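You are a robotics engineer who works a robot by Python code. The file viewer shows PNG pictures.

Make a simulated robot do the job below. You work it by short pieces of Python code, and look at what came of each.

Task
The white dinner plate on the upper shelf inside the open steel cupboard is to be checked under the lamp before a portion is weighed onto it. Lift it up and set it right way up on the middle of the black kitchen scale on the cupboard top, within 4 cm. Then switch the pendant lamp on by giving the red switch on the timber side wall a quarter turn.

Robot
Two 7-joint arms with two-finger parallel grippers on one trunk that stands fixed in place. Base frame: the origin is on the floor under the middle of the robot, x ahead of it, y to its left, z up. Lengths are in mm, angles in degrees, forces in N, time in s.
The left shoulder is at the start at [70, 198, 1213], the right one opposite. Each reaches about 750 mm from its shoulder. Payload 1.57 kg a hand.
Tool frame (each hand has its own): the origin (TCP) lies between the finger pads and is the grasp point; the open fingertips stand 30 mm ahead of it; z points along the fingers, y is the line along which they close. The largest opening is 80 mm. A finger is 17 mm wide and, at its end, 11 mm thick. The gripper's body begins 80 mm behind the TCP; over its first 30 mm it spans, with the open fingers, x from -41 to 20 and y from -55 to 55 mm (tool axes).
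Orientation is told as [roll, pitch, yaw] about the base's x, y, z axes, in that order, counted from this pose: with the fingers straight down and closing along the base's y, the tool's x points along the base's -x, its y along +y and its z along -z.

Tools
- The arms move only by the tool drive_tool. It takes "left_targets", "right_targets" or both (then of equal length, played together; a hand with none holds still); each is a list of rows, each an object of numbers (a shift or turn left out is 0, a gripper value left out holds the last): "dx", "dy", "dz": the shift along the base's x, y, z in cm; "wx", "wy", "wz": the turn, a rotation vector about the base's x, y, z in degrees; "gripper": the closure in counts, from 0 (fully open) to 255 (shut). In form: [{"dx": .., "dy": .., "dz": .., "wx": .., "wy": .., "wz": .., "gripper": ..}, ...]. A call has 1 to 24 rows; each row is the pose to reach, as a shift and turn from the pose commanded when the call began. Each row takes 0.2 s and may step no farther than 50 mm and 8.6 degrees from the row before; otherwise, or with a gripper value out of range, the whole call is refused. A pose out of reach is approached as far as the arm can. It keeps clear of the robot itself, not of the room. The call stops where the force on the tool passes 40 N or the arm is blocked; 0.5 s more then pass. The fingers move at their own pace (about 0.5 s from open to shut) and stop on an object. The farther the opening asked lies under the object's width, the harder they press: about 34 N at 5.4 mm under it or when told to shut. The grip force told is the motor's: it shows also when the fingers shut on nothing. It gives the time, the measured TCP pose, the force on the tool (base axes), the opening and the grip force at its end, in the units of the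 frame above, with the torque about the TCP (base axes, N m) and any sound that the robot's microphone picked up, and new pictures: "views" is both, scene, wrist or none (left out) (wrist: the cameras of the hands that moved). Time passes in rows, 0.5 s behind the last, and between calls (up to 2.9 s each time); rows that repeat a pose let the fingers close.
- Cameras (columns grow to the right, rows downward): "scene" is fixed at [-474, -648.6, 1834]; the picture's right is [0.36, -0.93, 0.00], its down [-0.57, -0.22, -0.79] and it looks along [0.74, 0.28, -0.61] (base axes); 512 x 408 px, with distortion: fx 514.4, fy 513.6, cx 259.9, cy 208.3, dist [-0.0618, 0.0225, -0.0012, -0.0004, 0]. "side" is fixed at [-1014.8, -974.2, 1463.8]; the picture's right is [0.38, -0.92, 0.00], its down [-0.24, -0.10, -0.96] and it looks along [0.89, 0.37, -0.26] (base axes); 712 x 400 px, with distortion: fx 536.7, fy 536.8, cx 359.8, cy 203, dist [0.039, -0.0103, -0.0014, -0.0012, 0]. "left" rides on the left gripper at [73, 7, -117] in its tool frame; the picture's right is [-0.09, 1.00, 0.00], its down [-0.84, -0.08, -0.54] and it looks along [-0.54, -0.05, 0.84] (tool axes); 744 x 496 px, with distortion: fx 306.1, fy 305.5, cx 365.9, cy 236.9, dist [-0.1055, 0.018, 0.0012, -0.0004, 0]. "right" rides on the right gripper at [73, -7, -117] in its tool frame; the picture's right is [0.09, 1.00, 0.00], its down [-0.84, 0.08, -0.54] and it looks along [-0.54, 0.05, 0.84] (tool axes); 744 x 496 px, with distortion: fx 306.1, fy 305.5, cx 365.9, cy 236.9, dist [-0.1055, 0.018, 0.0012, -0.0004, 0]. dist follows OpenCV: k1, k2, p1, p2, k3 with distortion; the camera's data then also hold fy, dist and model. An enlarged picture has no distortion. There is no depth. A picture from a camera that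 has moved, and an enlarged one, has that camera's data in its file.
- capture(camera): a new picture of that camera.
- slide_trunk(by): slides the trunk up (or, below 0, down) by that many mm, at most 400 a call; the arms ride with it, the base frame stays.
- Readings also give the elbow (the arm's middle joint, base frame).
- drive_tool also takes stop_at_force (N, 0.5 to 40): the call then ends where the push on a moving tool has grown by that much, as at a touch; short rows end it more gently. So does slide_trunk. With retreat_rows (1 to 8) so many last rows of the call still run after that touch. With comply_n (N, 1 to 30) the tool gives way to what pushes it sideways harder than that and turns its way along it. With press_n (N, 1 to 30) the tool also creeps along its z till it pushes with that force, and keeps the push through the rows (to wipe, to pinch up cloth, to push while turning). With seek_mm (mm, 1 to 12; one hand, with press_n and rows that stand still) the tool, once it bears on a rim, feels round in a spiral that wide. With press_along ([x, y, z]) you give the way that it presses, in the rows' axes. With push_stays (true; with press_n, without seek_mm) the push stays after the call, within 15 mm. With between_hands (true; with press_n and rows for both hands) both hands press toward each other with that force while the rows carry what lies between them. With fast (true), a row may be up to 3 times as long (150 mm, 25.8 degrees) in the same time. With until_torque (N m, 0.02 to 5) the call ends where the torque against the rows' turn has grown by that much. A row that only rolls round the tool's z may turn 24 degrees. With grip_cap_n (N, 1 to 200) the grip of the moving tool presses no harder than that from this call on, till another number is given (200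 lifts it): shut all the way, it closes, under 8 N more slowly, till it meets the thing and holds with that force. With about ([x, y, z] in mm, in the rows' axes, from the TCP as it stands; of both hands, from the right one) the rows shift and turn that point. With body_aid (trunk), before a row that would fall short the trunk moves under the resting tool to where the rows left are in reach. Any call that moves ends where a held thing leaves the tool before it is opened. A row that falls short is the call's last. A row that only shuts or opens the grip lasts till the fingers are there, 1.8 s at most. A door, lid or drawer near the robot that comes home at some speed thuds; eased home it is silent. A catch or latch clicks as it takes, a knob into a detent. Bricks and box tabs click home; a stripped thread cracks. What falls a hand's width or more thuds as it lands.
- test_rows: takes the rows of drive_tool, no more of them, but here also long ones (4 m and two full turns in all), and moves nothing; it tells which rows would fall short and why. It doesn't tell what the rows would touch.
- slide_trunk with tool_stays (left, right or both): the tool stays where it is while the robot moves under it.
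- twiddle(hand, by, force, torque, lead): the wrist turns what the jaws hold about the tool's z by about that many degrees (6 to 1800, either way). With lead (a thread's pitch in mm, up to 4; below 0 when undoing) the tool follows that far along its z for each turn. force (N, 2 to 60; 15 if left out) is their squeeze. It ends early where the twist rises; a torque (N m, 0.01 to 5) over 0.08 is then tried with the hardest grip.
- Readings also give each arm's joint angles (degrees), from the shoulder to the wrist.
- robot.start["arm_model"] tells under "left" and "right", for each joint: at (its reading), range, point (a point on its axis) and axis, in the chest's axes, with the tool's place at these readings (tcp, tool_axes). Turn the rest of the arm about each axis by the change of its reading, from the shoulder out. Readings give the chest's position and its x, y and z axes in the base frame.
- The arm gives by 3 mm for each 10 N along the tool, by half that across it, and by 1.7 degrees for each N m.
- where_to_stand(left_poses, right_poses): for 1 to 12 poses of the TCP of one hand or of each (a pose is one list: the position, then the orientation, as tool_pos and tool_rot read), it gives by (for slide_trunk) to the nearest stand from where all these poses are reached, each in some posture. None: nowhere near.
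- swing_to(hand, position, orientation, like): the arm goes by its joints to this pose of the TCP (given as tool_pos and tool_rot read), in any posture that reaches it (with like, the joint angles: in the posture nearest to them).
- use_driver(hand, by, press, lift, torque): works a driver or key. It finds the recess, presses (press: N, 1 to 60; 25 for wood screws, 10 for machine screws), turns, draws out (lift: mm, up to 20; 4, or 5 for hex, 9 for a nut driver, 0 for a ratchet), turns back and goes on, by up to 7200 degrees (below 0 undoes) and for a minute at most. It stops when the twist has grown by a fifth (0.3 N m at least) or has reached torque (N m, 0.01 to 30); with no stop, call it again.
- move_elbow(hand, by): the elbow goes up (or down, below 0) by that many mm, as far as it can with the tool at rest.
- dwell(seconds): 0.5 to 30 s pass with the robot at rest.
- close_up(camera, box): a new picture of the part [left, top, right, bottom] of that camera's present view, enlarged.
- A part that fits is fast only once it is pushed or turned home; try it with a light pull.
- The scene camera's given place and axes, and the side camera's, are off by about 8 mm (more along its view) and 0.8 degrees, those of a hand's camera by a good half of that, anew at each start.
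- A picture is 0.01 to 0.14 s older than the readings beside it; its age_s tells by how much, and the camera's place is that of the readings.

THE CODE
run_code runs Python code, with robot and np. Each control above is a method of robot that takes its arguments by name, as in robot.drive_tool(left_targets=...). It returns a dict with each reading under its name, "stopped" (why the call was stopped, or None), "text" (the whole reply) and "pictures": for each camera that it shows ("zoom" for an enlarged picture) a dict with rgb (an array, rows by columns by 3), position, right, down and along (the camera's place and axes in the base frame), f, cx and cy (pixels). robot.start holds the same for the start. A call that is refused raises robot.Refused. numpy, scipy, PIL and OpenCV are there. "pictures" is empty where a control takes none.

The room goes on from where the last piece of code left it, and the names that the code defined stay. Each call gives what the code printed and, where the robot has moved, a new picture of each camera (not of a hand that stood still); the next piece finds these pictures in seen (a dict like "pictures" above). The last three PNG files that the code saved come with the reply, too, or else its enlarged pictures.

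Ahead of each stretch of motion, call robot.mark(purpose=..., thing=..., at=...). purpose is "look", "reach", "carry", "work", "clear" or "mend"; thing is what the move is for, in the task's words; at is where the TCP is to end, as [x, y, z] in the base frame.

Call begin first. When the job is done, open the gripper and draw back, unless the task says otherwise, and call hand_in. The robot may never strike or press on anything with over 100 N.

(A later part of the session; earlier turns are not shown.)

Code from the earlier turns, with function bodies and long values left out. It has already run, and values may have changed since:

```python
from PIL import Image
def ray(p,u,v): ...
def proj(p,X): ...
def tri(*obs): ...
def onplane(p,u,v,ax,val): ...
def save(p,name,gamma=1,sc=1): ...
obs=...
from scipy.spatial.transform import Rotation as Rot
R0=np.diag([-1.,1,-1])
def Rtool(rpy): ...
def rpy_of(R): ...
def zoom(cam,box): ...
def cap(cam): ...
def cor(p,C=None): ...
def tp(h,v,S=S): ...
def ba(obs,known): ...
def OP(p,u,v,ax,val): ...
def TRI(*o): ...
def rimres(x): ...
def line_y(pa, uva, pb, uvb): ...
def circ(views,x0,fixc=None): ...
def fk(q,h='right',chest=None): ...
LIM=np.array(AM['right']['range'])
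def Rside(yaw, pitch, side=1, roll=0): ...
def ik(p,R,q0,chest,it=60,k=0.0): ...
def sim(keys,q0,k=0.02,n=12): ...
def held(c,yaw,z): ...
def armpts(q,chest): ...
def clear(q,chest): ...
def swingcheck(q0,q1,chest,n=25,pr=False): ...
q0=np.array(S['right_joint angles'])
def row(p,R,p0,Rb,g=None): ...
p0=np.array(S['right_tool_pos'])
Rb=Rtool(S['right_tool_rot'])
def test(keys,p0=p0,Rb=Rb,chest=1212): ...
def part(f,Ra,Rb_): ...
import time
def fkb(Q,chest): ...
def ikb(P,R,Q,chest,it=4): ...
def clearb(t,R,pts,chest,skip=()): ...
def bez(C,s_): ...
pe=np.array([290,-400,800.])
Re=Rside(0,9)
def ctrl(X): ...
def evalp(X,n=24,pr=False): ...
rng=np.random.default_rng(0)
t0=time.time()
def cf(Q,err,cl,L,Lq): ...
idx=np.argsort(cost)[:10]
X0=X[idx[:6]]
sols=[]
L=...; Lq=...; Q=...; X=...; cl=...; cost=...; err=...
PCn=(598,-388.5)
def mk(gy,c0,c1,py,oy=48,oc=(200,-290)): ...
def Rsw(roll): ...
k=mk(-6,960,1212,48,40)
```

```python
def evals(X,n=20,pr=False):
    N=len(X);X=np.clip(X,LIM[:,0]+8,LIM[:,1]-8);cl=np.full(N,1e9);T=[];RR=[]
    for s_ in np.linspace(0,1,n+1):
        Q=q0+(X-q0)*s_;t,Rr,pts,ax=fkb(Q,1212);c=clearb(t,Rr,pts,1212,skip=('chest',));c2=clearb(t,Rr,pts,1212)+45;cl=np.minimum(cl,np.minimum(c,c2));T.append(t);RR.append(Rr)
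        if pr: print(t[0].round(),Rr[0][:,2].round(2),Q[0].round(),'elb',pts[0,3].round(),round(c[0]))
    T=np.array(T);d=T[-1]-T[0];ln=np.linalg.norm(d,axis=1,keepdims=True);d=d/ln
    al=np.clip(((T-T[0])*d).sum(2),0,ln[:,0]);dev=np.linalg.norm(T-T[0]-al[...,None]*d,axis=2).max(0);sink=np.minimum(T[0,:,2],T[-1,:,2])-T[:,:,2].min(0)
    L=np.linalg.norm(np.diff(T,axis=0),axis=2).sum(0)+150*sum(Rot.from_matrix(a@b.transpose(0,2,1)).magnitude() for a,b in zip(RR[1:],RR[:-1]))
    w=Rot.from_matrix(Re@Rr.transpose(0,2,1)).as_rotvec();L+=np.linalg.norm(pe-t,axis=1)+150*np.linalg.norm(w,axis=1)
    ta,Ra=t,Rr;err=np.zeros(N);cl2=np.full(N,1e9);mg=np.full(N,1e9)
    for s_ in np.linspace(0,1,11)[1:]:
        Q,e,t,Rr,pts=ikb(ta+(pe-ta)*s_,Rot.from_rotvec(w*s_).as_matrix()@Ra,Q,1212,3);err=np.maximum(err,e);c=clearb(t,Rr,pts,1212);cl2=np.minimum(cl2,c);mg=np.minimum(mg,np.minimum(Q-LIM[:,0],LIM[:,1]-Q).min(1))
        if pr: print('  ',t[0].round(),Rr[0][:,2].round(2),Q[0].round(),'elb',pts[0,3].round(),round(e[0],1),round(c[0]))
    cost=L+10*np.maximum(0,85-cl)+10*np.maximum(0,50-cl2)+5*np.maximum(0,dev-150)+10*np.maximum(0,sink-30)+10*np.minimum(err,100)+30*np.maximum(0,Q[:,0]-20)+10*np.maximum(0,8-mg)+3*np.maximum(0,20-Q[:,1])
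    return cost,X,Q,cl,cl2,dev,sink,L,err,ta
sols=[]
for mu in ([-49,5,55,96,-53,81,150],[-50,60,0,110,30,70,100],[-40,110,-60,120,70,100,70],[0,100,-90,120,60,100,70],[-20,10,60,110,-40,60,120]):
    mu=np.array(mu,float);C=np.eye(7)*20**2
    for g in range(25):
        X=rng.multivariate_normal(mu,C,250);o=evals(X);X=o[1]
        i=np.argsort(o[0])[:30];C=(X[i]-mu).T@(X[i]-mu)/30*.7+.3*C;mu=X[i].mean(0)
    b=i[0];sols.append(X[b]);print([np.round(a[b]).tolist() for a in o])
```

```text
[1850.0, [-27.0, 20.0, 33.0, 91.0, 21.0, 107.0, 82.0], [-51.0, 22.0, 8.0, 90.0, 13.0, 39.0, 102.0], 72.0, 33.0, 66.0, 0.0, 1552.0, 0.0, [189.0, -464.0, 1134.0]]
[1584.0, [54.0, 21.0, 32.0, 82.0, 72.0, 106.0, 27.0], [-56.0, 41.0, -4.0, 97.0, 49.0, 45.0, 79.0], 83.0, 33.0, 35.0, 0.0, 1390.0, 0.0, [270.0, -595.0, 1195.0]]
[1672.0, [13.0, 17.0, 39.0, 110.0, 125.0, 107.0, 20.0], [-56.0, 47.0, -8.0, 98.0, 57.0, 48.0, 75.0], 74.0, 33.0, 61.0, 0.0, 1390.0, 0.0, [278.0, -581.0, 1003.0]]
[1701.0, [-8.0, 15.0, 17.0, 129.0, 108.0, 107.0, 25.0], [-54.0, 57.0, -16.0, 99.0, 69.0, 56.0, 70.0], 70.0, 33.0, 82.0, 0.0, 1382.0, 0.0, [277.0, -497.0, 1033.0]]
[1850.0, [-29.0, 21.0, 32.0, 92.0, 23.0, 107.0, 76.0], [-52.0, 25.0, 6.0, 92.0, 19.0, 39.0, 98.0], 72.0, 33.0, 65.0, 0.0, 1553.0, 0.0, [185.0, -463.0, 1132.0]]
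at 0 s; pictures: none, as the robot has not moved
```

```python
pe=np.array([280,-410,810.])
o=evals(sols[1][None],n=10,pr=True);qe=o[2][0]
def mk2(gy,c0,c1,py,oy=40,oc=(200,-290)):
    G=Rside(gy,9);g=held(PCn,gy,564)
    return [(pe-[0,0,1212-c0],Re,c0),(g-110*G[:,2],G,c0),(g,G,c0),
      (held((400,-370),(gy+oy)/2,600),Rside((gy+oy)/2,9),c0),(held(oc,oy,630),Rside(oy,9),c0),(held(oc,oy,985),Rside(oy,9),c1),(held((350,-190),(py+oy)/2,985),Rside((py+oy)/2,9),c1),(held((482,-82),py,965),Rside(py,9),c1),(held((482,-82),py,940),Rside(py,9),c1),(held((482,-82),py,940)-60*Rside(py,9)[:,2],Rside(py,9),c1)]
for a in [(10,1002,1212,14,40,(200,-330)),(10,1002,1262,14,40,(200,-330)),(10,1002,1212,48,45,(200,-290))]:
    print(a);k=mk2(*a);qq=sim(k,qe,k=0)
    for roll in (0,90):
        print('  switch',roll)
        Rm=part(.5,k[-1][1],Rsw(roll))
        sim([k[-1],(np.array([330,-260,1030]),k[-1][1],a[2]),(np.array([480,-430,1180]),Rm,a[2]),(np.array([505,-570,1200]),Rsw(roll),a[2]),(np.array([505,-645,1200]),Rsw(roll),a[2]),(np.array([505,-645,1200]),Rsw(roll+90),a[2])],qq,k=0)
```

```text
.0 111
   [ 272. -558. 1118.] [-0.53 -0.84  0.07] [ 16.   2.  31. 116.  81.  84.  22.] elb [ 164. -224.  981.] 0.0 93
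   [ 273. -539. 1080.] [-0.3  -0.94  0.18] [ -2.  -3.  29. 125.  85.  74.  26.] elb [  87. -199.  962.] 0.0 73
   [ 274. -521. 1041.] [-0.03 -0.97  0.26] [-19.  -5.  25. 129.  86.  65.  32.] elb [  13. -189.  968.] 0.0 56
   [ 275. -502. 1003.] [ 0.24 -0.92  0.29] [-34.  -3.  21. 129.  83.  57.  41.] elb [ -47. -196.  990.] 0.0 37
   [ 276. -484.  964.] [ 0.5  -0.82  0.28] [-45.   3.  18. 126.  76.  51.  51.] elb [ -87. -218. 1018.] 0.0 50
   [ 277. -465.  926.] [ 0.72 -0.66  0.23] [-53.  11.  14. 120.  68.  49.  61.] elb [-108. -252. 1044.] 0.0 41
   [ 278. -447.  887.] [ 0.88 -0.46  0.13] [-58.  21.  10. 113.  60.  48.  70.] elb [-112. -291. 1066.] 0.0 44
   [ 279. -428.  849.] [ 0.97 -0.23 -0.  ] [-60.  31.   5. 106.  54.  47.  76.] elb [-100. -330. 1084.] 0.0 49
   [ 280. -410.  810.] [ 0.99  0.   -0.16] [-60.  42.  -1.  98.  48.  46.  81.] elb [ -76. -366. 1095.] 0.0 41
(10, 1002, 1212, 14, 40, (200, -330))
[ 367. -429.  581.] 1002 q [-33.  52. -20.  77.  42.  48.  96.] elb [   7. -391.  854.] wr [ 163. -465.  614.] err 0.0
[ 474. -410.  564.] 1002 q [ -2.  44. -36.  57.  38.  42. 102.] elb [  85. -361.  811.] wr [ 270. -446.  597.] err 0.0
[ 286. -423.  600.] 1002 q [-43.  64. -26.  74.  38.  68. 101.] elb [   5. -417.  897.] wr [  98. -511.  633.] err 0.0
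[ 103. -411.  630.] 1002 q [-64.  64. -31.  64.  29.  97.  92.] elb [ -27. -418.  927.] wr [ -55. -544.  663.] err 0.0
[ 103. -411.  985.] 1212 q [-66. 109. -69. 104.  54. 115.  63.] elb [ 125. -443. 1226.] wr [ -45. -529.  999.] err 37.3
[ 238. -247.  985.] 1212 q [  46.  124. -137.  142.   43.   57.   74.] elb [ -35. -415. 1285.] wr [  56. -369. 1007.] err 23.2
[ 360. -112.  965.] 1212 q [  49.  124. -137.  142.   42.   55.   78.] elb [ -39. -415. 1279.] wr [  67. -369. 1006.] err 205.7
[ 360. -112.  940.] 1212 q [  74.   58. -137.  142.  128.   82.   24.] elb [ 207. -401. 1153.] wr [ 170. -179.  960.] err 208.9
[ 302. -127.  949.] 1212 q [  71.   59. -137.  142.  124.   82.   24.] elb [ 199. -404. 1148.] wr [ 162. -182.  955.] err 66.9
  switch 0
[ 330 -260 1030] 1212 q [  73.  104. -146.  142.   83.   59.   49.] elb [  21. -445. 1204.] wr [ 134. -312.  963.] err 75.3
[ 480 -430 1180] 1212 q [-12. 109.  -6. 132. 161.  88.  71.] elb [ 114. -435. 1285.] wr [ 319. -314. 1113.] err 142.1
[ 505 -570 1200] 1212 q [-58.  95.  50. 107. 164. 102.  94.] elb [ 118. -445. 1222.] wr [ 389. -387. 1124.] err 99.2
[ 505 -645 1200] 1212 q [-58.  94.  50.  95. 164.  89.  97.] elb [ 114. -446. 1219.] wr [ 392. -450. 1124.] err 98.6
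[ 505 -645 1200] 1212 q [-58.  95.  50.  99. 164.  96. 169.] elb [ 115. -446. 1220.] wr [ 392. -428. 1124.] err 109.0
  switch 90
[ 330 -260 1030] 1212 q [  73.  104. -146.  142.   83.   59.   49.] elb [  21. -445. 1204.] wr [ 134. -312.  963.] err 75.3
[ 480 -430 1180] 1212 q [ -2. 128.   5. 115.  90. -67.  74.] elb [ 102. -395. 1366.] wr [ 395. -343. 1351.] err 102.3
[ 505 -570 1200] 1212 q [-47. 146.   2.  86.  56. -89.  43.] elb [ 241. -338. 1333.] wr [ 505. -360. 1200.] err 0.0
[ 505 -645 1200] 1212 q [-52. 141.  -2.  71.  53. -77.  39.] elb [ 241. -355. 1310.] wr [ 505. -435. 1200.] err 0.0
[ 505 -645 1200] 1212 q [-56. 132.  13.  69.  41. -83. 122.] elb [ 228. -380. 1286.] wr [ 505. -435. 1200.] err 0.0
(10, 1002, 1262, 14, 40, (200, -330))
[ 367. -429.  581.] 1002 q [-33.  52. -20.  77.  42.  48.  96.] elb [   7. -391.  854.] wr [ 163. -465.  614.] err 0.0
[ 474. -410.  564.] 1002 q [ -2.  44. -36.  57.  38.  42. 102.] elb [  85. -361.  811.] wr [ 270. -446.  597.] err 0.0
[ 286. -423.  600.] 1002 q [-43.  64. -26.  74.  38.  68. 101.] elb [   5. -417.  897.] wr [  98. -511.  633.] err 0.0
[ 103. -411.  630.] 1002 q [-64.  64. -31.  64.  29.  97.  92.] elb [ -27. -418.  927.] wr [ -55. -544.  663.] err 0.0
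[ 103. -411.  985.] 1262 q [-66.  99. -64.  93.  53. 114.  68.] elb [  90. -449. 1258.] wr [ -55. -544. 1018.] err 0.0
[ 238. -247.  985.] 1262 q [-54. 110. -50. 141.  76.  85.  49.] elb [ 133. -441. 1286.] wr [  53. -341. 1018.] err 0.0
[ 360. -112.  965.] 1262 q [  67.   54. -134.  140.  128.   87.   22.] elb [ 214. -388. 1182.] wr [ 158. -163.  998.] err 8.3
[ 360. -112.  940.] 1262 q [  63.   50. -133.  134.  126.   88.   25.] elb [ 218. -378. 1168.] wr [ 158. -163.  973.] err 0.0
[ 302. -127.  949.] 1262 q [  60.   54. -142.  141.  115.   95.   23.] elb [ 198. -391. 1164.] wr [ 101. -177.  982.] err 0.0
  switch 0
[ 330 -260 1030] 1262 q [-55. 106. -22. 142. 102.  78.  45.] elb [ 132. -442. 1275.] wr [ 137. -301. 1013.] err 43.2
[ 480 -430 1180] 1262 q [ -0.  90. -22. 130. 144.  84.  62.] elb [  96. -448. 1253.] wr [ 319. -314. 1113.] err 88.6
[ 505 -570 1200] 1262 q [ 41.  43. -13.  82. 134.  94.  63.] elb [ 215. -363. 1140.] wr [ 505. -360. 1200.] err 0.0
[ 505 -645 1200] 1262 q [ 46.  45. -10.  68. 136.  81.  66.] elb [ 219. -372. 1159.] wr [ 505. -435. 1200.] err 0.0
[ 505 -645 1200] 1262 q [ 43.  36.   4.  70. 123.  75. 150.] elb [ 229. -347. 1136.] wr [ 505. -435. 1200.] err 0.0
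  switch 90
[ 330 -260 1030] 1262 q [-55. 106. -22. 142. 102.  78.  45.] elb [ 132. -442. 1275.] wr [ 137. -301. 1013.] err 43.2
[ 480 -430 1180] 1262 q [-14. 139. -19.  89. 162. -31.   3.] elb [ 141. -369. 1433.] wr [ 370. -509. 1315.] err 115.2
[ 505 -570 1200] 1262 q [-66. 139. -25.  25. 162. -25. -52.] elb [ 246. -371. 1314.] wr [ 407. -616. 1335.] err 254.6
[ 505 -645 1200] 1262 q [-66. 139. -37.  25. 162. -25. -44.] elb [ 242. -375. 1315.] wr [ 391. -625. 1351.] err 242.7
[ 505 -645 1200] 1262 q [-66. 139. -37.  25. 162. -25.  46.] elb [ 242. -375. 1315.] wr [ 391. -625. 1351.] err 207.3
(10, 1002, 1212, 48, 45, (200, -290))
[ 367. -429.  581.] 1002 q [-33.  52. -20.  77.  42.  48.  96.] elb [   7. -391.  854.] wr [ 163. -465.  614.] err 0.0
[ 474. -410.  564.] 1002 q [ -2.  44. -36.  57.  38.  42. 102.] elb [  85. -361.  811.] wr [ 270. -446.  597.] err 0.0
[ 288. -428.  600.] 1002 q [-39.  64. -31.  69.  36.  71. 104.] elb [  13. -417.  893.] wr [ 104. -524.  633.] err 0.0
[ 111. -379.  630.] 1002 q [-66.  70. -33.  72.  29.  94.  86.] elb [ -12. -428.  940.] wr [ -36. -526.  663.] err 0.0
[ 111. -379.  985.] 1212 q [-66. 113. -70. 109.  49. 115.  58.] elb [ 142. -438. 1235.] wr [ -32. -517. 1009.] err 18.2
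[ 263. -281.  985.] 1212 q [-48. 133. -56. 134.  65.  94.  68.] elb [ 195. -397. 1303.] wr [ 120. -432. 1018.] err 0.0
[ 398. -176.  965.] 1212 q [-53. 129. -13. 134.  91.  64.  70.] elb [ 209. -396. 1284.] wr [ 259. -330.  998.] err 0.0
[ 398. -176.  940.] 1212 q [-62. 127.  -7. 129.  90.  64.  69.] elb [ 214. -399. 1259.] wr [ 259. -330.  973.] err 0.0
[ 358. -220.  949.] 1212 q [-54. 128. -25. 131.  81.  73.  72.] elb [ 202. -403. 1278.] wr [ 219. -374.  982.] err 0.0
  switch 0
[ 330 -260 1030] 1212 q [-37. 144. -51. 140.  74.  88.  79.] elb [ 197. -362. 1355.] wr [ 191. -414. 1063.] err 0.0
[ 480 -430 1180] 1212 q [-12. 115. -22. 129. 137.  86.  94.] elb [ 116. -428. 1304.] wr [ 304. -372. 1082.] err 0.0
[ 505 -570 1200] 1212 q [ 45.  41.  -9.  84. 131.  93.  55.] elb [ 227. -358. 1098.] wr [ 505. -360. 1200.] err 0.0
[ 505 -645 1200] 1212 q [ 50.  44.  -6.  70. 133.  81.  58.] elb [ 228. -370. 1118.] wr [ 505. -435. 1200.] err 0.0
[ 505 -645 1200] 1212 q [ 49.  34.   8.  72. 121.  74. 142.] elb [ 242. -341. 1098.] wr [ 505. -435. 1200.] err 0.0
  switch 90
[ 330 -260 1030] 1212 q [-37. 144. -51. 140.  74.  88.  79.] elb [ 197. -362. 1355.] wr [ 191. -414. 1063.] err 0.0
[ 480 -430 1180] 1212 q [-14. 143. -19.  72. -26.  63. 169.] elb [ 141. -357. 1394.] wr [ 418. -441. 1377.] err 37.5
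[ 505 -570 1200] 1212 q [ -62.  147.   36.   27. -117.   84.  169.] elb [ 273. -321. 1297.] wr [ 550. -395. 1289.] err 94.3
[ 505 -645 1200] 1212 q [ -62.  146.   36.   26. -117.   84.  169.] elb [ 271. -324. 1296.] wr [ 546. -409. 1293.] err 69.5
[ 505 -645 1200] 1212 q [ -62.  130.   36.   16. -117.   37.  169.] elb [ 232. -381. 1275.] wr [ 453. -563. 1285.] err 203.3
at 0 s; pictures: none, as the robot has not moved
```

```python
c0=1002;ps=p0-[0,0,1212-c0];Re=Rside(8,9);we=Rot.from_matrix(Re@Rb.T).as_rotvec()
pB=np.array([340,-425,590.])
CP=[ps,np.array([250,-450,980.]),np.array([230,-450,650.]),pB]
Q=np.clip(q0,LIM[:,0],LIM[:,1])[None];path=[]
for s_ in np.linspace(0,1,21)[1:]:
    P=bez(CP,s_);R=Rot.from_rotvec(we*s_).as_matrix()@Rb
    Q,e,t,Rr,pts=ikb(P[None],R[None],Q,c0,5);path.append((s_,P,R,Q[0].copy()))
    print(round(s_,2),P.round(),Q[0].round(),pts[0,3].round(),e.round(1),clearb(t,Rr,pts,c0).round())
# natural-posture family at B
fam=[]
for j2 in range(20,95,8):
    q,e,ea,_=ik(pB,Re,[-40,j2,-(j2-30)*.8,85,j2,55,85],c0)
    if e+ea<1: fam.append(q)
for s_,P,R,qa in path[8:19]:
    best=[]
    for qb in fam:
        Qs=qa+(qb-qa)*np.linspace(0,1,21)[:,None];t,Rr,pts,ax=fkb(Qs,c0)
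        dev=np.linalg.norm(t-(t[0]+(t[-1]-t[0])*np.linspace(0,1,21)[:,None]),axis=1).max()
        best.append((round(dev),round(clearb(t,Rr,pts,c0).min()),qb.round().tolist(),t[10].round().tolist()))
    print(round(s_,2),min(best))
```

```text
0.05 [ 312. -437. 1133.] [155.  -5.  94.  74.  30. 110. 107.] [ 177. -206. 1230.] [0.] [95.]
0.1 [ 302. -439. 1103.] [156.  -6.  94.  84.  31. 104. 107.] [ 172. -198. 1233.] [0.] [94.]
0.15 [ 294. -441. 1071.] [158.  -7.  94.  94.  33.  99. 106.] [ 168. -196. 1235.] [0.] [96.]
0.2 [ 286. -442. 1038.] [159.  -6.  94. 102.  35.  94. 105.] [ 164. -199. 1236.] [0.] [100.]
0.25 [ 279. -443. 1004.] [159.  -4.  95. 110.  38.  89. 103.] [ 160. -207. 1237.] [0.] [100.]
0.3 [ 273. -444.  969.] [160.  -1.  95. 116.  41.  84. 101.] [ 157. -220. 1238.] [0.] [83.]
0.35 [ 269. -445.  934.] [161.   3.  96. 121.  44.  79.  98.] [ 154. -240. 1236.] [0.] [66.]
0.4 [ 266. -445.  899.] [162.   9.  96. 125.  48.  74.  95.] [ 149. -265. 1232.] [0.] [60.]
0.45 [ 264. -445.  864.] [163.  16.  97. 127.  53.  70.  91.] [ 142. -294. 1224.] [0.] [59.]
0.5 [ 263. -445.  830.] [164.  24.  98. 128.  57.  66.  87.] [ 134. -326. 1209.] [0.] [60.]
0.55 [ 263. -444.  797.] [165.  33.  99. 128.  61.  64.  83.] [ 124. -358. 1189.] [0.] [70.]
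0.6 [ 265. -444.  765.] [166.  42.  99. 126.  66.  62.  79.] [ 114. -387. 1163.] [0.] [87.]
0.65 [ 269. -442.  734.] [167.  52. 100. 123.  69.  61.  76.] [ 105. -411. 1132.] [0.] [106.]
0.7 [ 274. -441.  706.] [168.  61. 101. 119.  72.  62.  74.] [  96. -429. 1099.] [0.] [122.]
0.75 [ 281. -439.  679.] [169.  69. 101. 114.  75.  62.  73.] [  88. -441. 1064.] [0.] [139.]
0.8 [ 289. -437.  655.] [170.  77. 102. 109.  77.  63.  73.] [  81. -448. 1030.] [0.] [156.]
0.85 [ 299. -435.  634.] [170.  85. 104. 104.  79.  65.  74.] [  76. -450.  997.] [0.] [145.]
0.9 [ 311. -432.  616.] [170.  92. 107.  98.  80.  66.  75.] [  72. -447.  966.] [0.] [127.]
0.95 [ 324. -429.  601.] [170.  99. 109.  93.  80.  66.  77.] [  68. -441.  937.] [0.] [109.]
1.0 [ 340. -425.  590.] [170. 105. 113.  88.  81.  66.  79.] [  65. -432.  911.] [0.] [91.]
0.45 (562, -53, [-42.0, 39.0, -1.0, 80.0, 21.0, 43.0, 106.0], [48.0, -588.0, 1193.0])
0.5 (597, -50, [-42.0, 39.0, -1.0, 80.0, 21.0, 43.0, 106.0], [22.0, -587.0, 1206.0])
0.55 (632, -50, [-42.0, 39.0, -1.0, 80.0, 21.0, 43.0, 106.0], [-3.0, -586.0, 1218.0])
0.6 (666, -47, [-42.0, 39.0, -1.0, 80.0, 21.0, 43.0, 106.0], [-28.0, -585.0, 1230.0])
0.65 (697, -41, [-42.0, 39.0, -1.0, 80.0, 21.0, 43.0, 106.0], [-51.0, -584.0, 1240.0])
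0.7 (727, -40, [-42.0, 39.0, -1.0, 80.0, 21.0, 43.0, 106.0], [-73.0, -583.0, 1248.0])
0.75 (755, -39, [-42.0, 39.0, -1.0, 80.0, 21.0, 43.0, 106.0], [-94.0, -583.0, 1254.0])
0.8 (782, -38, [-42.0, 39.0, -1.0, 80.0, 21.0, 43.0, 106.0], [-115.0, -583.0, 1258.0])
0.85 (806, -39, [-42.0, 39.0, -1.0, 80.0, 21.0, 43.0, 106.0], [-136.0, -583.0, 1259.0])
0.9 (829, -44, [-42.0, 39.0, -1.0, 80.0, 21.0, 43.0, 106.0], [-158.0, -584.0, 1258.0])
0.95 (850, -49, [-42.0, 39.0, -1.0, 80.0, 21.0, 43.0, 106.0], [-180.0, -583.0, 1256.0])
at 0 s; pictures: none, as the robot has not moved
```

```python
def descent(c0,gy,pitch=9,back=120,ss=np.linspace(0,1,7)[1:]):
    ps=p0-[0,0,1212-c0];G=Rside(gy,pitch);g=held(PCn,gy,566);pB=g-back*G[:,2]
    we=Rot.from_matrix(G@Rb.T).as_rotvec()
    CP=[ps,np.array([255,-455,ps[2]-170.]),np.array([240,-440,620.]),pB]
    return [(bez(CP,s_),Rot.from_rotvec(we*s_).as_matrix()@Rb,c0) for s_ in ss],g,G
for gy in (5,0,-4):
  for c0 in (912,932):
    ks,g,G=descent(c0,gy)
    print(gy,c0,test(ks+[(g+np.array([d,0,0]),G,c0) for d in (0,10,20,30,40)])[:130])
c0=932;ks,g,G=descent(c0,0)
for py in (14,45,52):
  for c1 in (1182,1212,1252,1292):
    k=ks+[(g,G,c0),(held((400,-370),20,600),Rside(20,9),c0),(held((200,-290),40,630),Rside(40,9),c0),(held((200,-290),42,985),Rside(42,9),c1),(held((350,-190),py,985),Rside(py,9),c1),(held((482,-82),py,965),Rside(py,9),c1),(held((482,-82),py,938),Rside(py,6),c1),(held((502,-82),py,938),Rside(py,3),c1)]
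    print(py,c1,test(k)[:130])
```

```text
5 912 right hand would fall short: row 10, 11 (row 10: joint 1, 3 at its end (1 is at the shoulder); short by 10.0 mm and 0.0 degrees; a
5 932 right hand would fall short: row 9, 10, 11 (row 9: joint 1, 3 at its end (1 is at the shoulder); short by 4.0 mm and 0.0 degrees; 
0 912 right hand would fall short: row 9, 10, 11 (row 9: joint 1, 3 at its end (1 is at the shoulder); short by 5.0 mm and 0.0 degrees; 
0 932 right hand would fall short: row 9, 10, 11 (row 9: joint 1, 3 at its end (1 is at the shoulder); short by 7.0 mm and 0.0 degrees; 
-4 912 right hand would fall short: row 9, 10, 11 (row 9: joint 1, 3 at its end (1 is at the shoulder); short by 10.0 mm and 0.0 degrees;
-4 932 right hand would fall short: row 9, 10, 11 (row 9: joint 1, 3 at its end (1 is at the shoulder); short by 11.0 mm and 0.0 degrees;
14 1182 right hand would fall short: row 11, 12, 13, 14 (row 11: joint 4 at its end (1 is at the shoulder); short by 94.0 mm and 15.0 degr
14 1212 right hand would fall short: row 11, 12, 13, 14 (row 11: joint 4 at its end (1 is at the shoulder); short by 79.0 mm and 12.0 degr
14 1252 right hand would fall short: row 11, 12, 13, 14 (row 11: joint 1, 4 at its end (1 is at the shoulder); short by 38.0 mm and 5.0 de
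14 1292 every row is in reach
45 1182 right hand would fall short: row 12 (row 12: joint 1, 4 at its end (1 is at the shoulder); short by 97.0 mm and 0.0 degrees; anoth
45 1212 every row is in reach
45 1252 every row is in reach
45 1292 every row is in reach
52 1182 every row is in reach
52 1212 every row is in reach
52 1252 every row is in reach
52 1292 every row is in reach
at 0 s; pictures: scene, side
```

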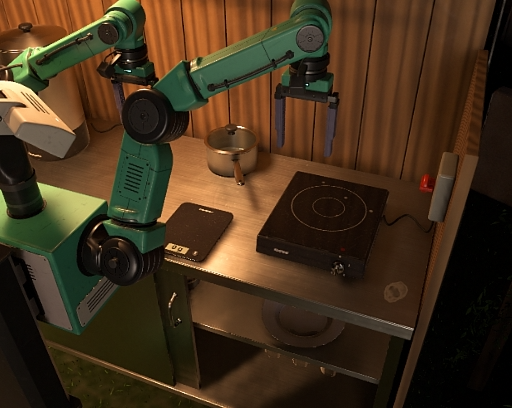

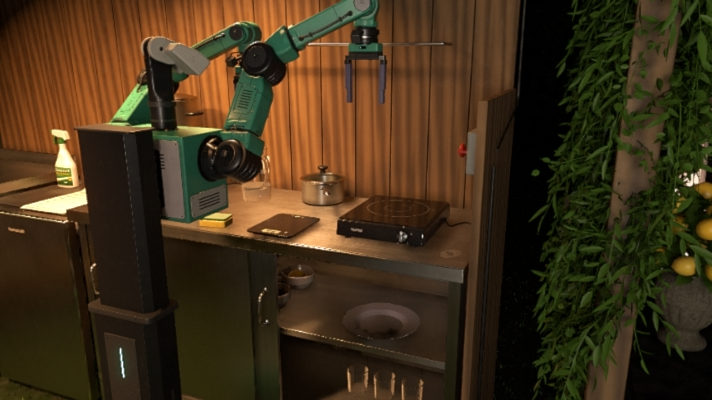

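```python
c0=922;gy=4
ks,g,G=descent(c0,gy,back=75,ss=np.linspace(0,1,21)[1:])
Q=np.clip(q0,LIM[:,0],LIM[:,1])[None]
for P,R,c in ks+[(g-40*G[:,2],G,c0),(g,G,c0)]:
    Q,e,t,Rr,pts=ikb(P[None],R[None],Q,c0,8)
    print(P.round(),Q[0].round(),pts[0,3].round(),pts[0,5].round(),e.round(1),clearb(t,Rr,pts,c0).round())
print(test(ks+[(g,G,c0),(g+[12,0,-3],G,c0)]))
```

```text
[ 313. -438. 1055.] [155.  -4.  93.  73.  30. 110. 107.] [ 177. -207. 1150.] [ 301. -449. 1265.] [0.] [96.]
[ 304. -440. 1027.] [156.  -6.  94.  83.  32. 105. 107.] [ 172. -200. 1153.] [ 281. -462. 1235.] [0.] [95.]
[ 296. -442.  998.] [158.  -7.  94.  92.  33. 100. 107.] [ 167. -197. 1155.] [ 260. -473. 1203.] [0.] [86.]
[ 289. -443.  968.] [159.  -6.  94. 101.  36.  95. 106.] [ 163. -198. 1156.] [ 241. -483. 1168.] [0.] [69.]
[ 284. -444.  937.] [159.  -5.  94. 108.  38.  90. 105.] [ 160. -204. 1158.] [ 222. -492. 1132.] [0.] [56.]
[ 279. -444.  906.] [160.  -3.  95. 114.  41.  86. 104.] [ 157. -214. 1158.] [ 204. -498. 1094.] [0.] [51.]
[ 276. -444.  874.] [161.   1.  95. 120.  45.  81. 101.] [ 153. -228. 1158.] [ 188. -504. 1055.] [0.] [51.]
[ 274. -443.  843.] [162.   5.  96. 125.  49.  77.  98.] [ 149. -248. 1156.] [ 173. -507. 1015.] [0.] [51.]
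[ 274. -442.  812.] [163.  11.  97. 128.  53.  72.  95.] [ 144. -271. 1152.] [ 160. -509.  975.] [0.] [59.]
[ 276. -440.  782.] [164.  17.  98. 130.  58.  68.  91.] [ 137. -298. 1144.] [ 149. -509.  935.] [0.] [74.]
[ 279. -438.  752.] [165.  25. 100. 132.  63.  65.  87.] [ 129. -327. 1131.] [ 141. -507.  895.] [0.] [86.]
[ 284. -436.  724.] [167.  32. 101. 132.  69.  62.  83.] [ 120. -355. 1113.] [ 134. -503.  855.] [0.] [100.]
[ 291. -433.  698.] [168.  41. 103. 131.  74.  61.  79.] [ 111. -382. 1090.] [ 130. -498.  817.] [0.] [116.]
[ 299. -430.  673.] [169.  49. 104. 129.  79.  59.  76.] [ 103. -404. 1063.] [ 129. -491.  780.] [0.] [133.]
[ 310. -426.  650.] [169.  57. 106. 127.  83.  60.  73.] [  99. -422. 1034.] [ 131. -483.  745.] [0.] [144.]
[ 323. -422.  630.] [169.  64. 109. 124.  87.  60.  70.] [  95. -435. 1004.] [ 136. -472.  712.] [0.] [122.]
[ 338. -418.  612.] [169.  72. 112. 120.  91.  60.  69.] [  90. -444.  974.] [ 145. -461.  682.] [0.] [101.]
[ 356. -413.  598.] [169.  79. 116. 117.  94.  60.  67.] [  86. -448.  944.] [ 157. -447.  654.] [0.] [80.]
[ 376. -408.  586.] [169.  86. 120. 113.  96.  59.  67.] [  83. -449.  914.] [ 172. -433.  631.] [0.] [57.]
[ 398. -402.  578.] [169.  93. 124. 110.  98.  58.  65.] [  79. -447.  884.] [ 191. -417.  611.] [0.] [32.]
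[ 433. -400.  572.] [170.  99. 132. 105.  98.  50.  64.] [  78. -442.  862.] [ 226. -414.  605.] [0.] [-3.]
[ 472. -397.  566.] [170. 108. 142.  99.  94.  38.  63.] [  75. -431.  827.] [ 265. -412.  599.] [0.] [-10.]
every row is in reach
at 0 s; pictures: scene, side
```

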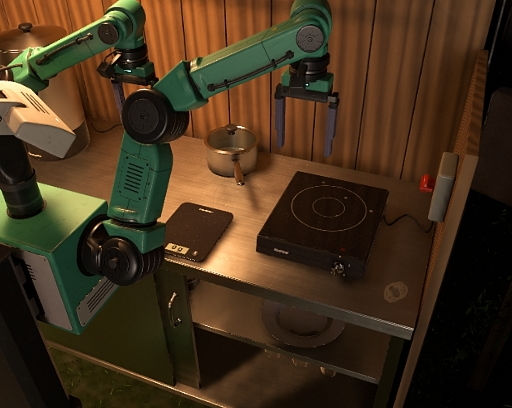

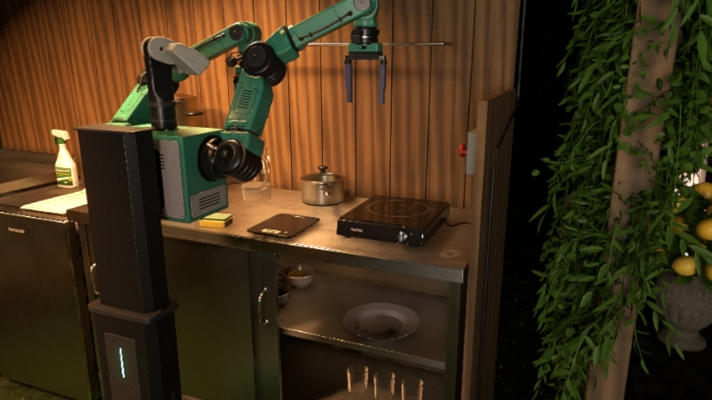

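```python
def show(r,h='right'):
    print('stopped:',r['stopped'])
    for k in ('time_s',h+'_tool_pos',h+'_tool_rot',h+'_ft_force',h+'_moment',h+'_opening',h+'_gripper_force',h+'_joint angles',h+'_elbow','chest position','left_tool_pos'):
        if k in r: print(k,r[k])
robot.mark(purpose='reach',thing='white dinner plate',at=[472,-397,564])
r=robot.slide_trunk(by=-290);print(r['text'])
```

```text
time_s: 4.2
left_tool_pos: [388.9, -34.3, 1020.6]
left_tool_rot: [0.1, 0.1, 0.1]
left_ft_force: [-0.2, -0.9, 0.4]
left_moment: [0.0, 0.0, -0.03]
left_opening: 79.9
left_gripper_force: 0.1
left_joint angles: [131.3, 4.9, -78.1, 69.4, 126.8, -115.4, 77.6]
left_elbow: [254.7, 193.4, 1094.9]
right_tool_pos: [321.0, -434.3, 1081.0]
right_tool_rot: [0.0, 0.1, -0.1]
right_ft_force: [0.3, 0.8, -0.5]
right_moment: [0.0, -0.01, 0.01]
right_opening: 80.0
right_gripper_force: 0.0
right_joint angles: [153.9, -2.5, 92.6, 62.8, 29.3, 115.2, 106.4]
right_elbow: [182.6, -214.9, 1146.6]
trunk travel left (down, up): [-497.0, 443.0]
chest position: [3.3, -0.3, 923.3]
chest axes: [[1.0, 0.0, -0.0022], [0.0, 1.0, 0.001], [0.0022, -0.001, 1.0]]
at 4 s; pictures: scene, right, left, side
```

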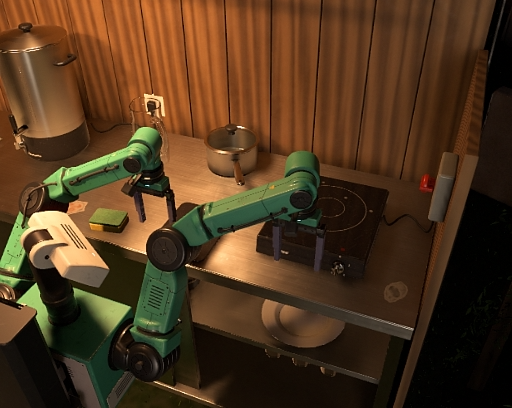

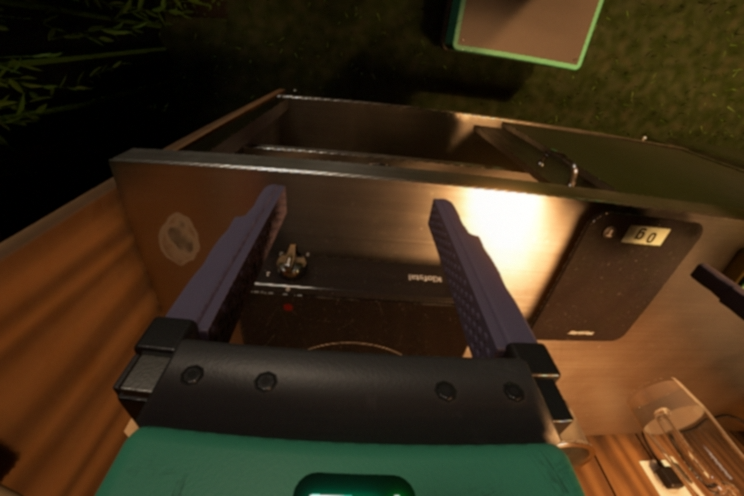

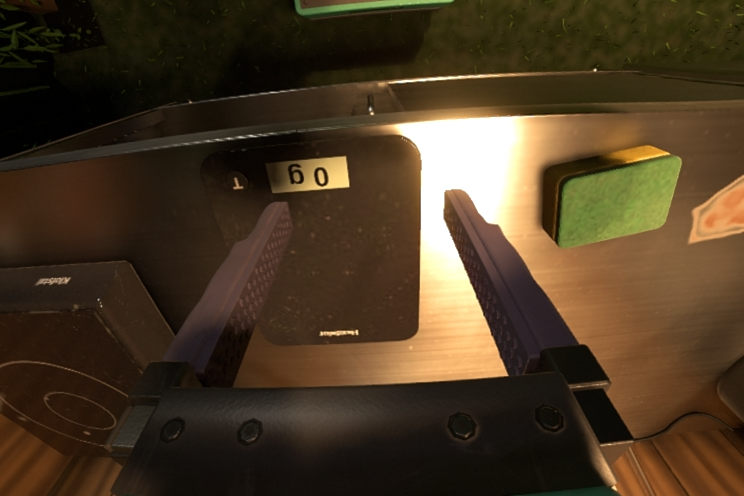

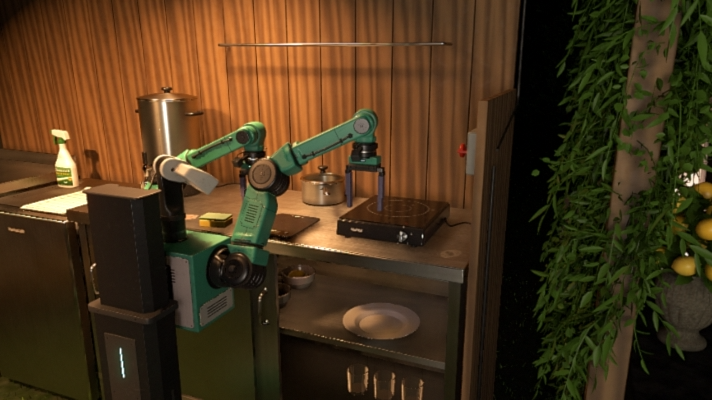

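```python
r1=r;P1=dict(seen)
for c in P1: P1[c]['cam']=c
Y1=zoom('side',[325,285,435,365]);Y2=zoom('scene',[250,285,355,375]);Y3=zoom('right',[520,190,720,350])
from PIL import ImageDraw
def overlay(p,name,curves,gamma=.7,sc=2):
    a=(255*(p['rgb']/255.)**gamma).astype(np.uint8);im=Image.fromarray(a);im=im.resize((int(im.width*sc),int(im.height*sc)),Image.BICUBIC);d=ImageDraw.Draw(im)
    q=cor(p)
    for X,col in curves:
        X=np.array(X,float);X=X[(X-q['position'])@q['along']>20]
        if len(X)==0: continue
        for u,v in (proj(q,X)+.5)*sc-.5: d.ellipse([u-1.2,v-1.2,u+1.2,v+1.2],fill=col)
    im.save(name)
def circle(c,z,r_,n=60): a=np.linspace(0,2*np.pi,n,endpoint=False);return np.stack([c[0]+r_*np.cos(a),c[1]+r_*np.sin(a),z+0*a],1)
def yline(x,z,y0=-660,y1=-110,n=56): return np.stack([np.full(n,x),np.linspace(y0,y1,n),np.full(n,z)],1)
cur=[(circle(PCn,568,134.5),'cyan'),(circle(PCn,549,77),'red'),(yline(460,539),'lime')]
overlay(Y1,'a.png',cur,sc=1.6);overlay(Y2,'b.png',cur)
PT={n:TRI(*o)[0] for n,o in obs.items()}
overlay(Y3,'c.png',[(list(PT.values()),'cyan')],sc=1)
print({n:proj(cor(Y3),PT[n]).round() for n in 'ABCDET'})
print({n:proj(cor(P1['right']),PT[n]).round() for n in ('cc','cb','stain','red','klof')})
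print({n:proj(cor(P1['left']),PT[n]).round() for n in list('ABCDET')+['klof']})
```

```text
{'A': array([[348., 163.]]), 'B': array([[382., 113.]]), 'C': array([[484., 174.]]), 'D': array([[524., 125.]]), 'E': array([[222., 424.]]), 'T': array([[312., 138.]])}
{'cc': array([[111., 161.]]), 'cb': array([[133., 149.]]), 'stain': array([[179., 240.]]), 'red': array([[288., 308.]]), 'klof': array([[426., 278.]])}
{'A': array([[269., 196.]]), 'B': array([[261., 166.]]), 'C': array([[346., 190.]]), 'D': array([[342., 159.]]), 'E': array([[336., 334.]]), 'T': array([[233., 186.]]), 'klof': array([[ 50., 283.]])}
at 4 s; pictures: a.png, b.png, c.png
```

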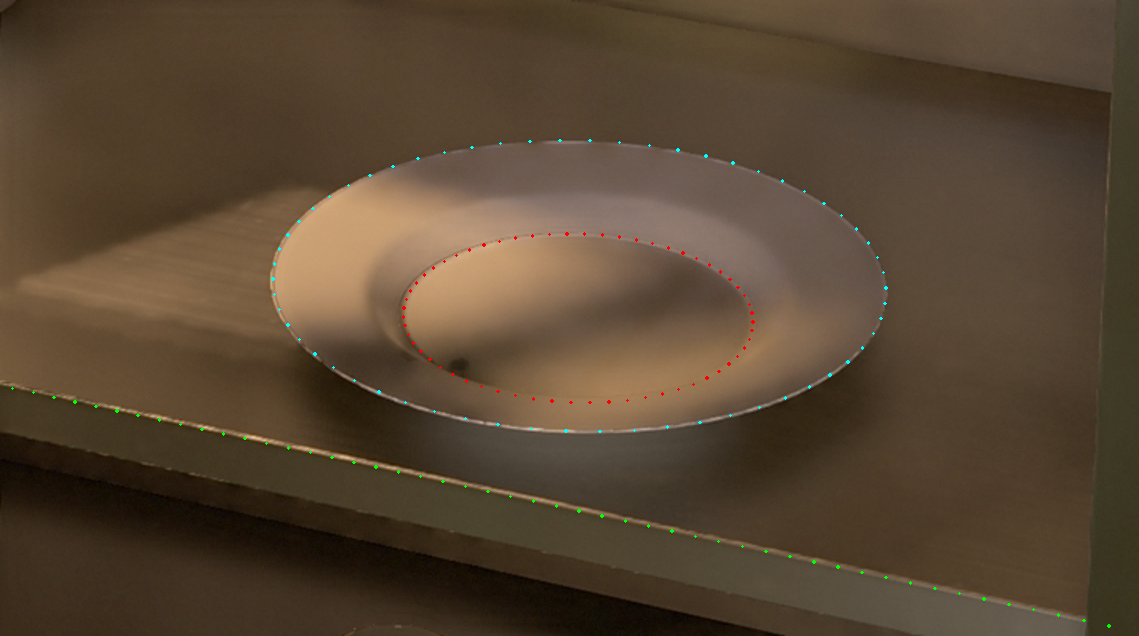

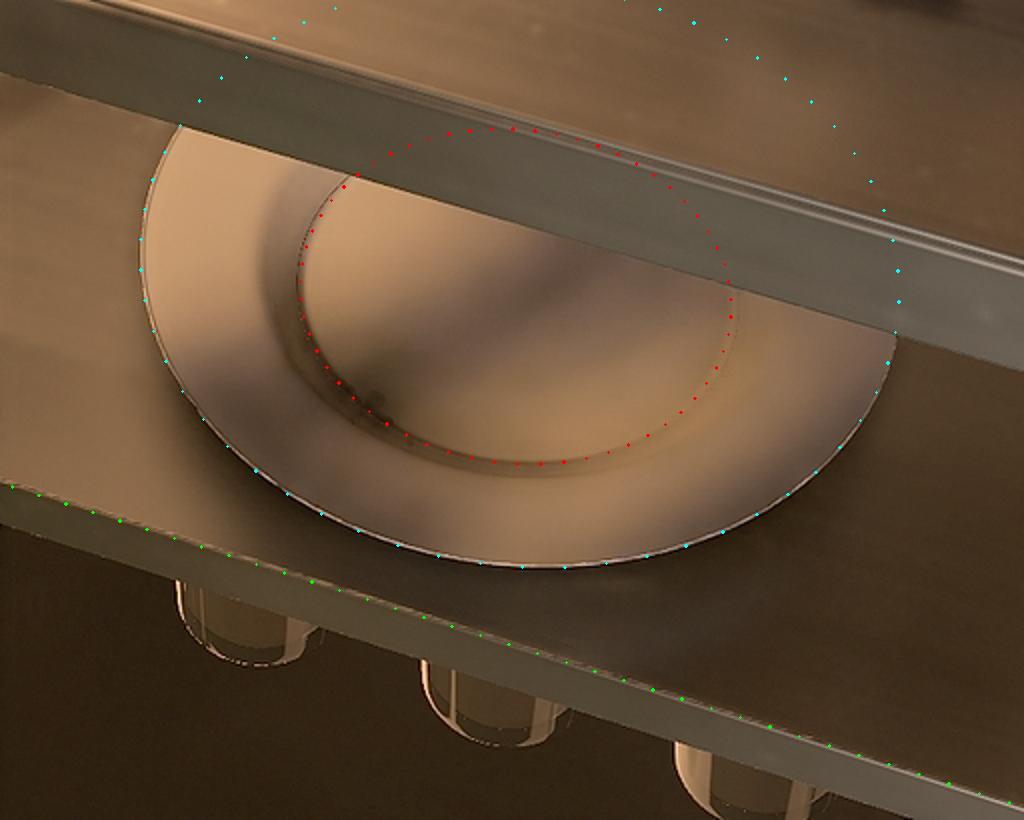

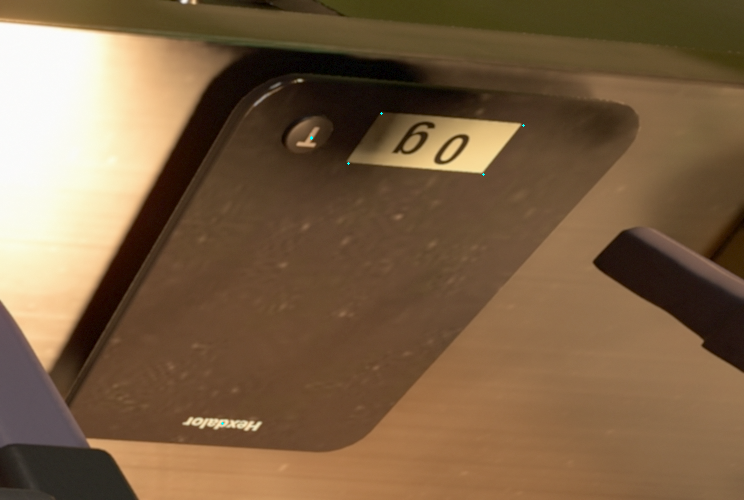

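```python
def pose(r,h='right'): return np.array(r[h+'_tool_pos']),Rtool(r[h+'_tool_rot'])
def ease(n,a=2):
    v=np.ones(n)
    for i in range(min(a,n//2)): v[i]=v[-1-i]=(i+1)/(a+1)
    return np.cumsum(v)/v.sum()
def chk(rows):
    A=np.array([[0]*6]+[[q.get(k,0) for k in ('dx','dy','dz','wx','wy','wz')] for q in rows],float)
    Rr=Rot.from_rotvec(np.radians(A[:,3:]))
    return round(10*np.linalg.norm(np.diff(A[:,:3],axis=0),axis=1).max(),1),round(np.degrees((Rr[1:]*Rr[:-1].inv()).magnitude().max()),1)
def cnt(mm): return 255*(1-mm/80)
pc,Rc=pose(r1)
ss=ease(20)
ks,g,G=descent(922,4,back=75,ss=ss)
rows=[row(P,R,pc,Rc,cnt(24)*min(1,max(0,(s_-.2)/.6))) for (P,R,c),s_ in zip(ks,ss)]
print(chk(rows));t=robot.test_rows(right_targets=rows+[row(g,G,pc,Rc),row(g+[10,0,-3],G,pc,Rc)])['text'];print(t)
if t.startswith('every'):
    r=robot.drive_tool(right_targets=rows);show(r);r2=r
    CMD=(ks[-1][0],ks[-1][1]);print(CMD[0],rpy_of(CMD[1]),pose(r)[1].round(3))
```

```text
(np.float64(35.2), np.float64(6.2))
every row is in reach
stopped: None
time_s 9.2
right_tool_pos [396.4, -399.4, 580.5]
right_tool_rot [80.5, -0.3, -86.3]
right_ft_force [0.6, -0.5, 0.3]
right_moment [0.02, -0.01, -0.02]
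right_opening 23.0
right_gripper_force 0.1
right_joint angles [153.6, 92.6, 140.5, 111.4, 98.9, 57.3, 63.9]
right_elbow [77.9, -444.6, 887.6]
chest position [2.8, -0.8, 923.2]
left_tool_pos [389.6, -35.9, 1019.7]
[ 398.41075106 -402.45663988  577.73258488] [ 8.10000000e+01  1.27222187e-14 -8.60000000e+01] [[-0.065  0.164  0.984]
 [ 0.998  0.016  0.063]
 [-0.005  0.986 -0.165]]
at 9 s; pictures: scene, right, side
```

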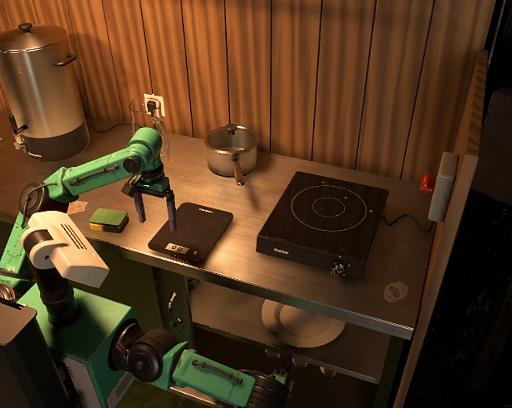

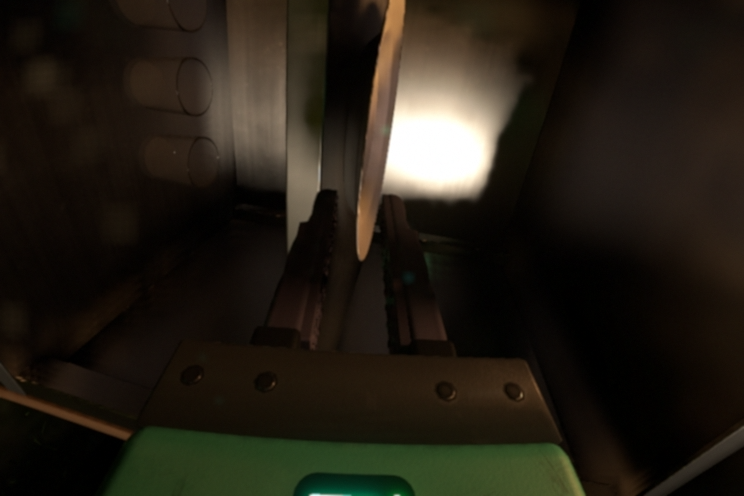

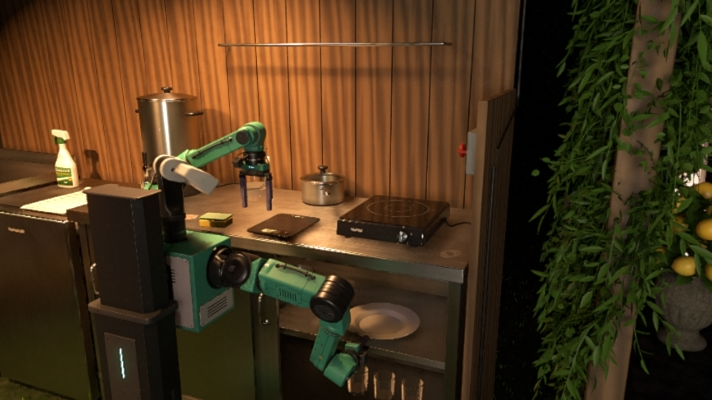

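```python
Y4=zoom('right',[250,0,480,290]);Y5=zoom('right',[290,130,430,270])
def overlayR(p,name,curves,gamma=.5,sc=2,rot=True):
    overlay(p,name,curves,gamma,sc)
    if rot: Image.open(name).rotate(90,expand=True).save(name)
pc,Rc=pose(r2)
tips=[pc+Rc@np.array([x,y,30]) for x in (8.5,-8.5) for y in (-11.5,11.5,-22.5,22.5)]
cur=[(circle(PCn,568,134.5,90),'cyan'),(circle(PCn,540,75),'red'),(yline(460,539),'lime'),(tips,'yellow')]
overlayR(Y4,'a.png',cur,rot=False);overlayR(Y5,'b.png',cur,.4,rot=False);overlayR(Y4,'c.png',[],.35)
print(cor(Y4)['position'])
```

```text
[ 271.68688918 -330.91064147  596.78496276]
at 9 s; pictures: a.png, b.png, c.png
```

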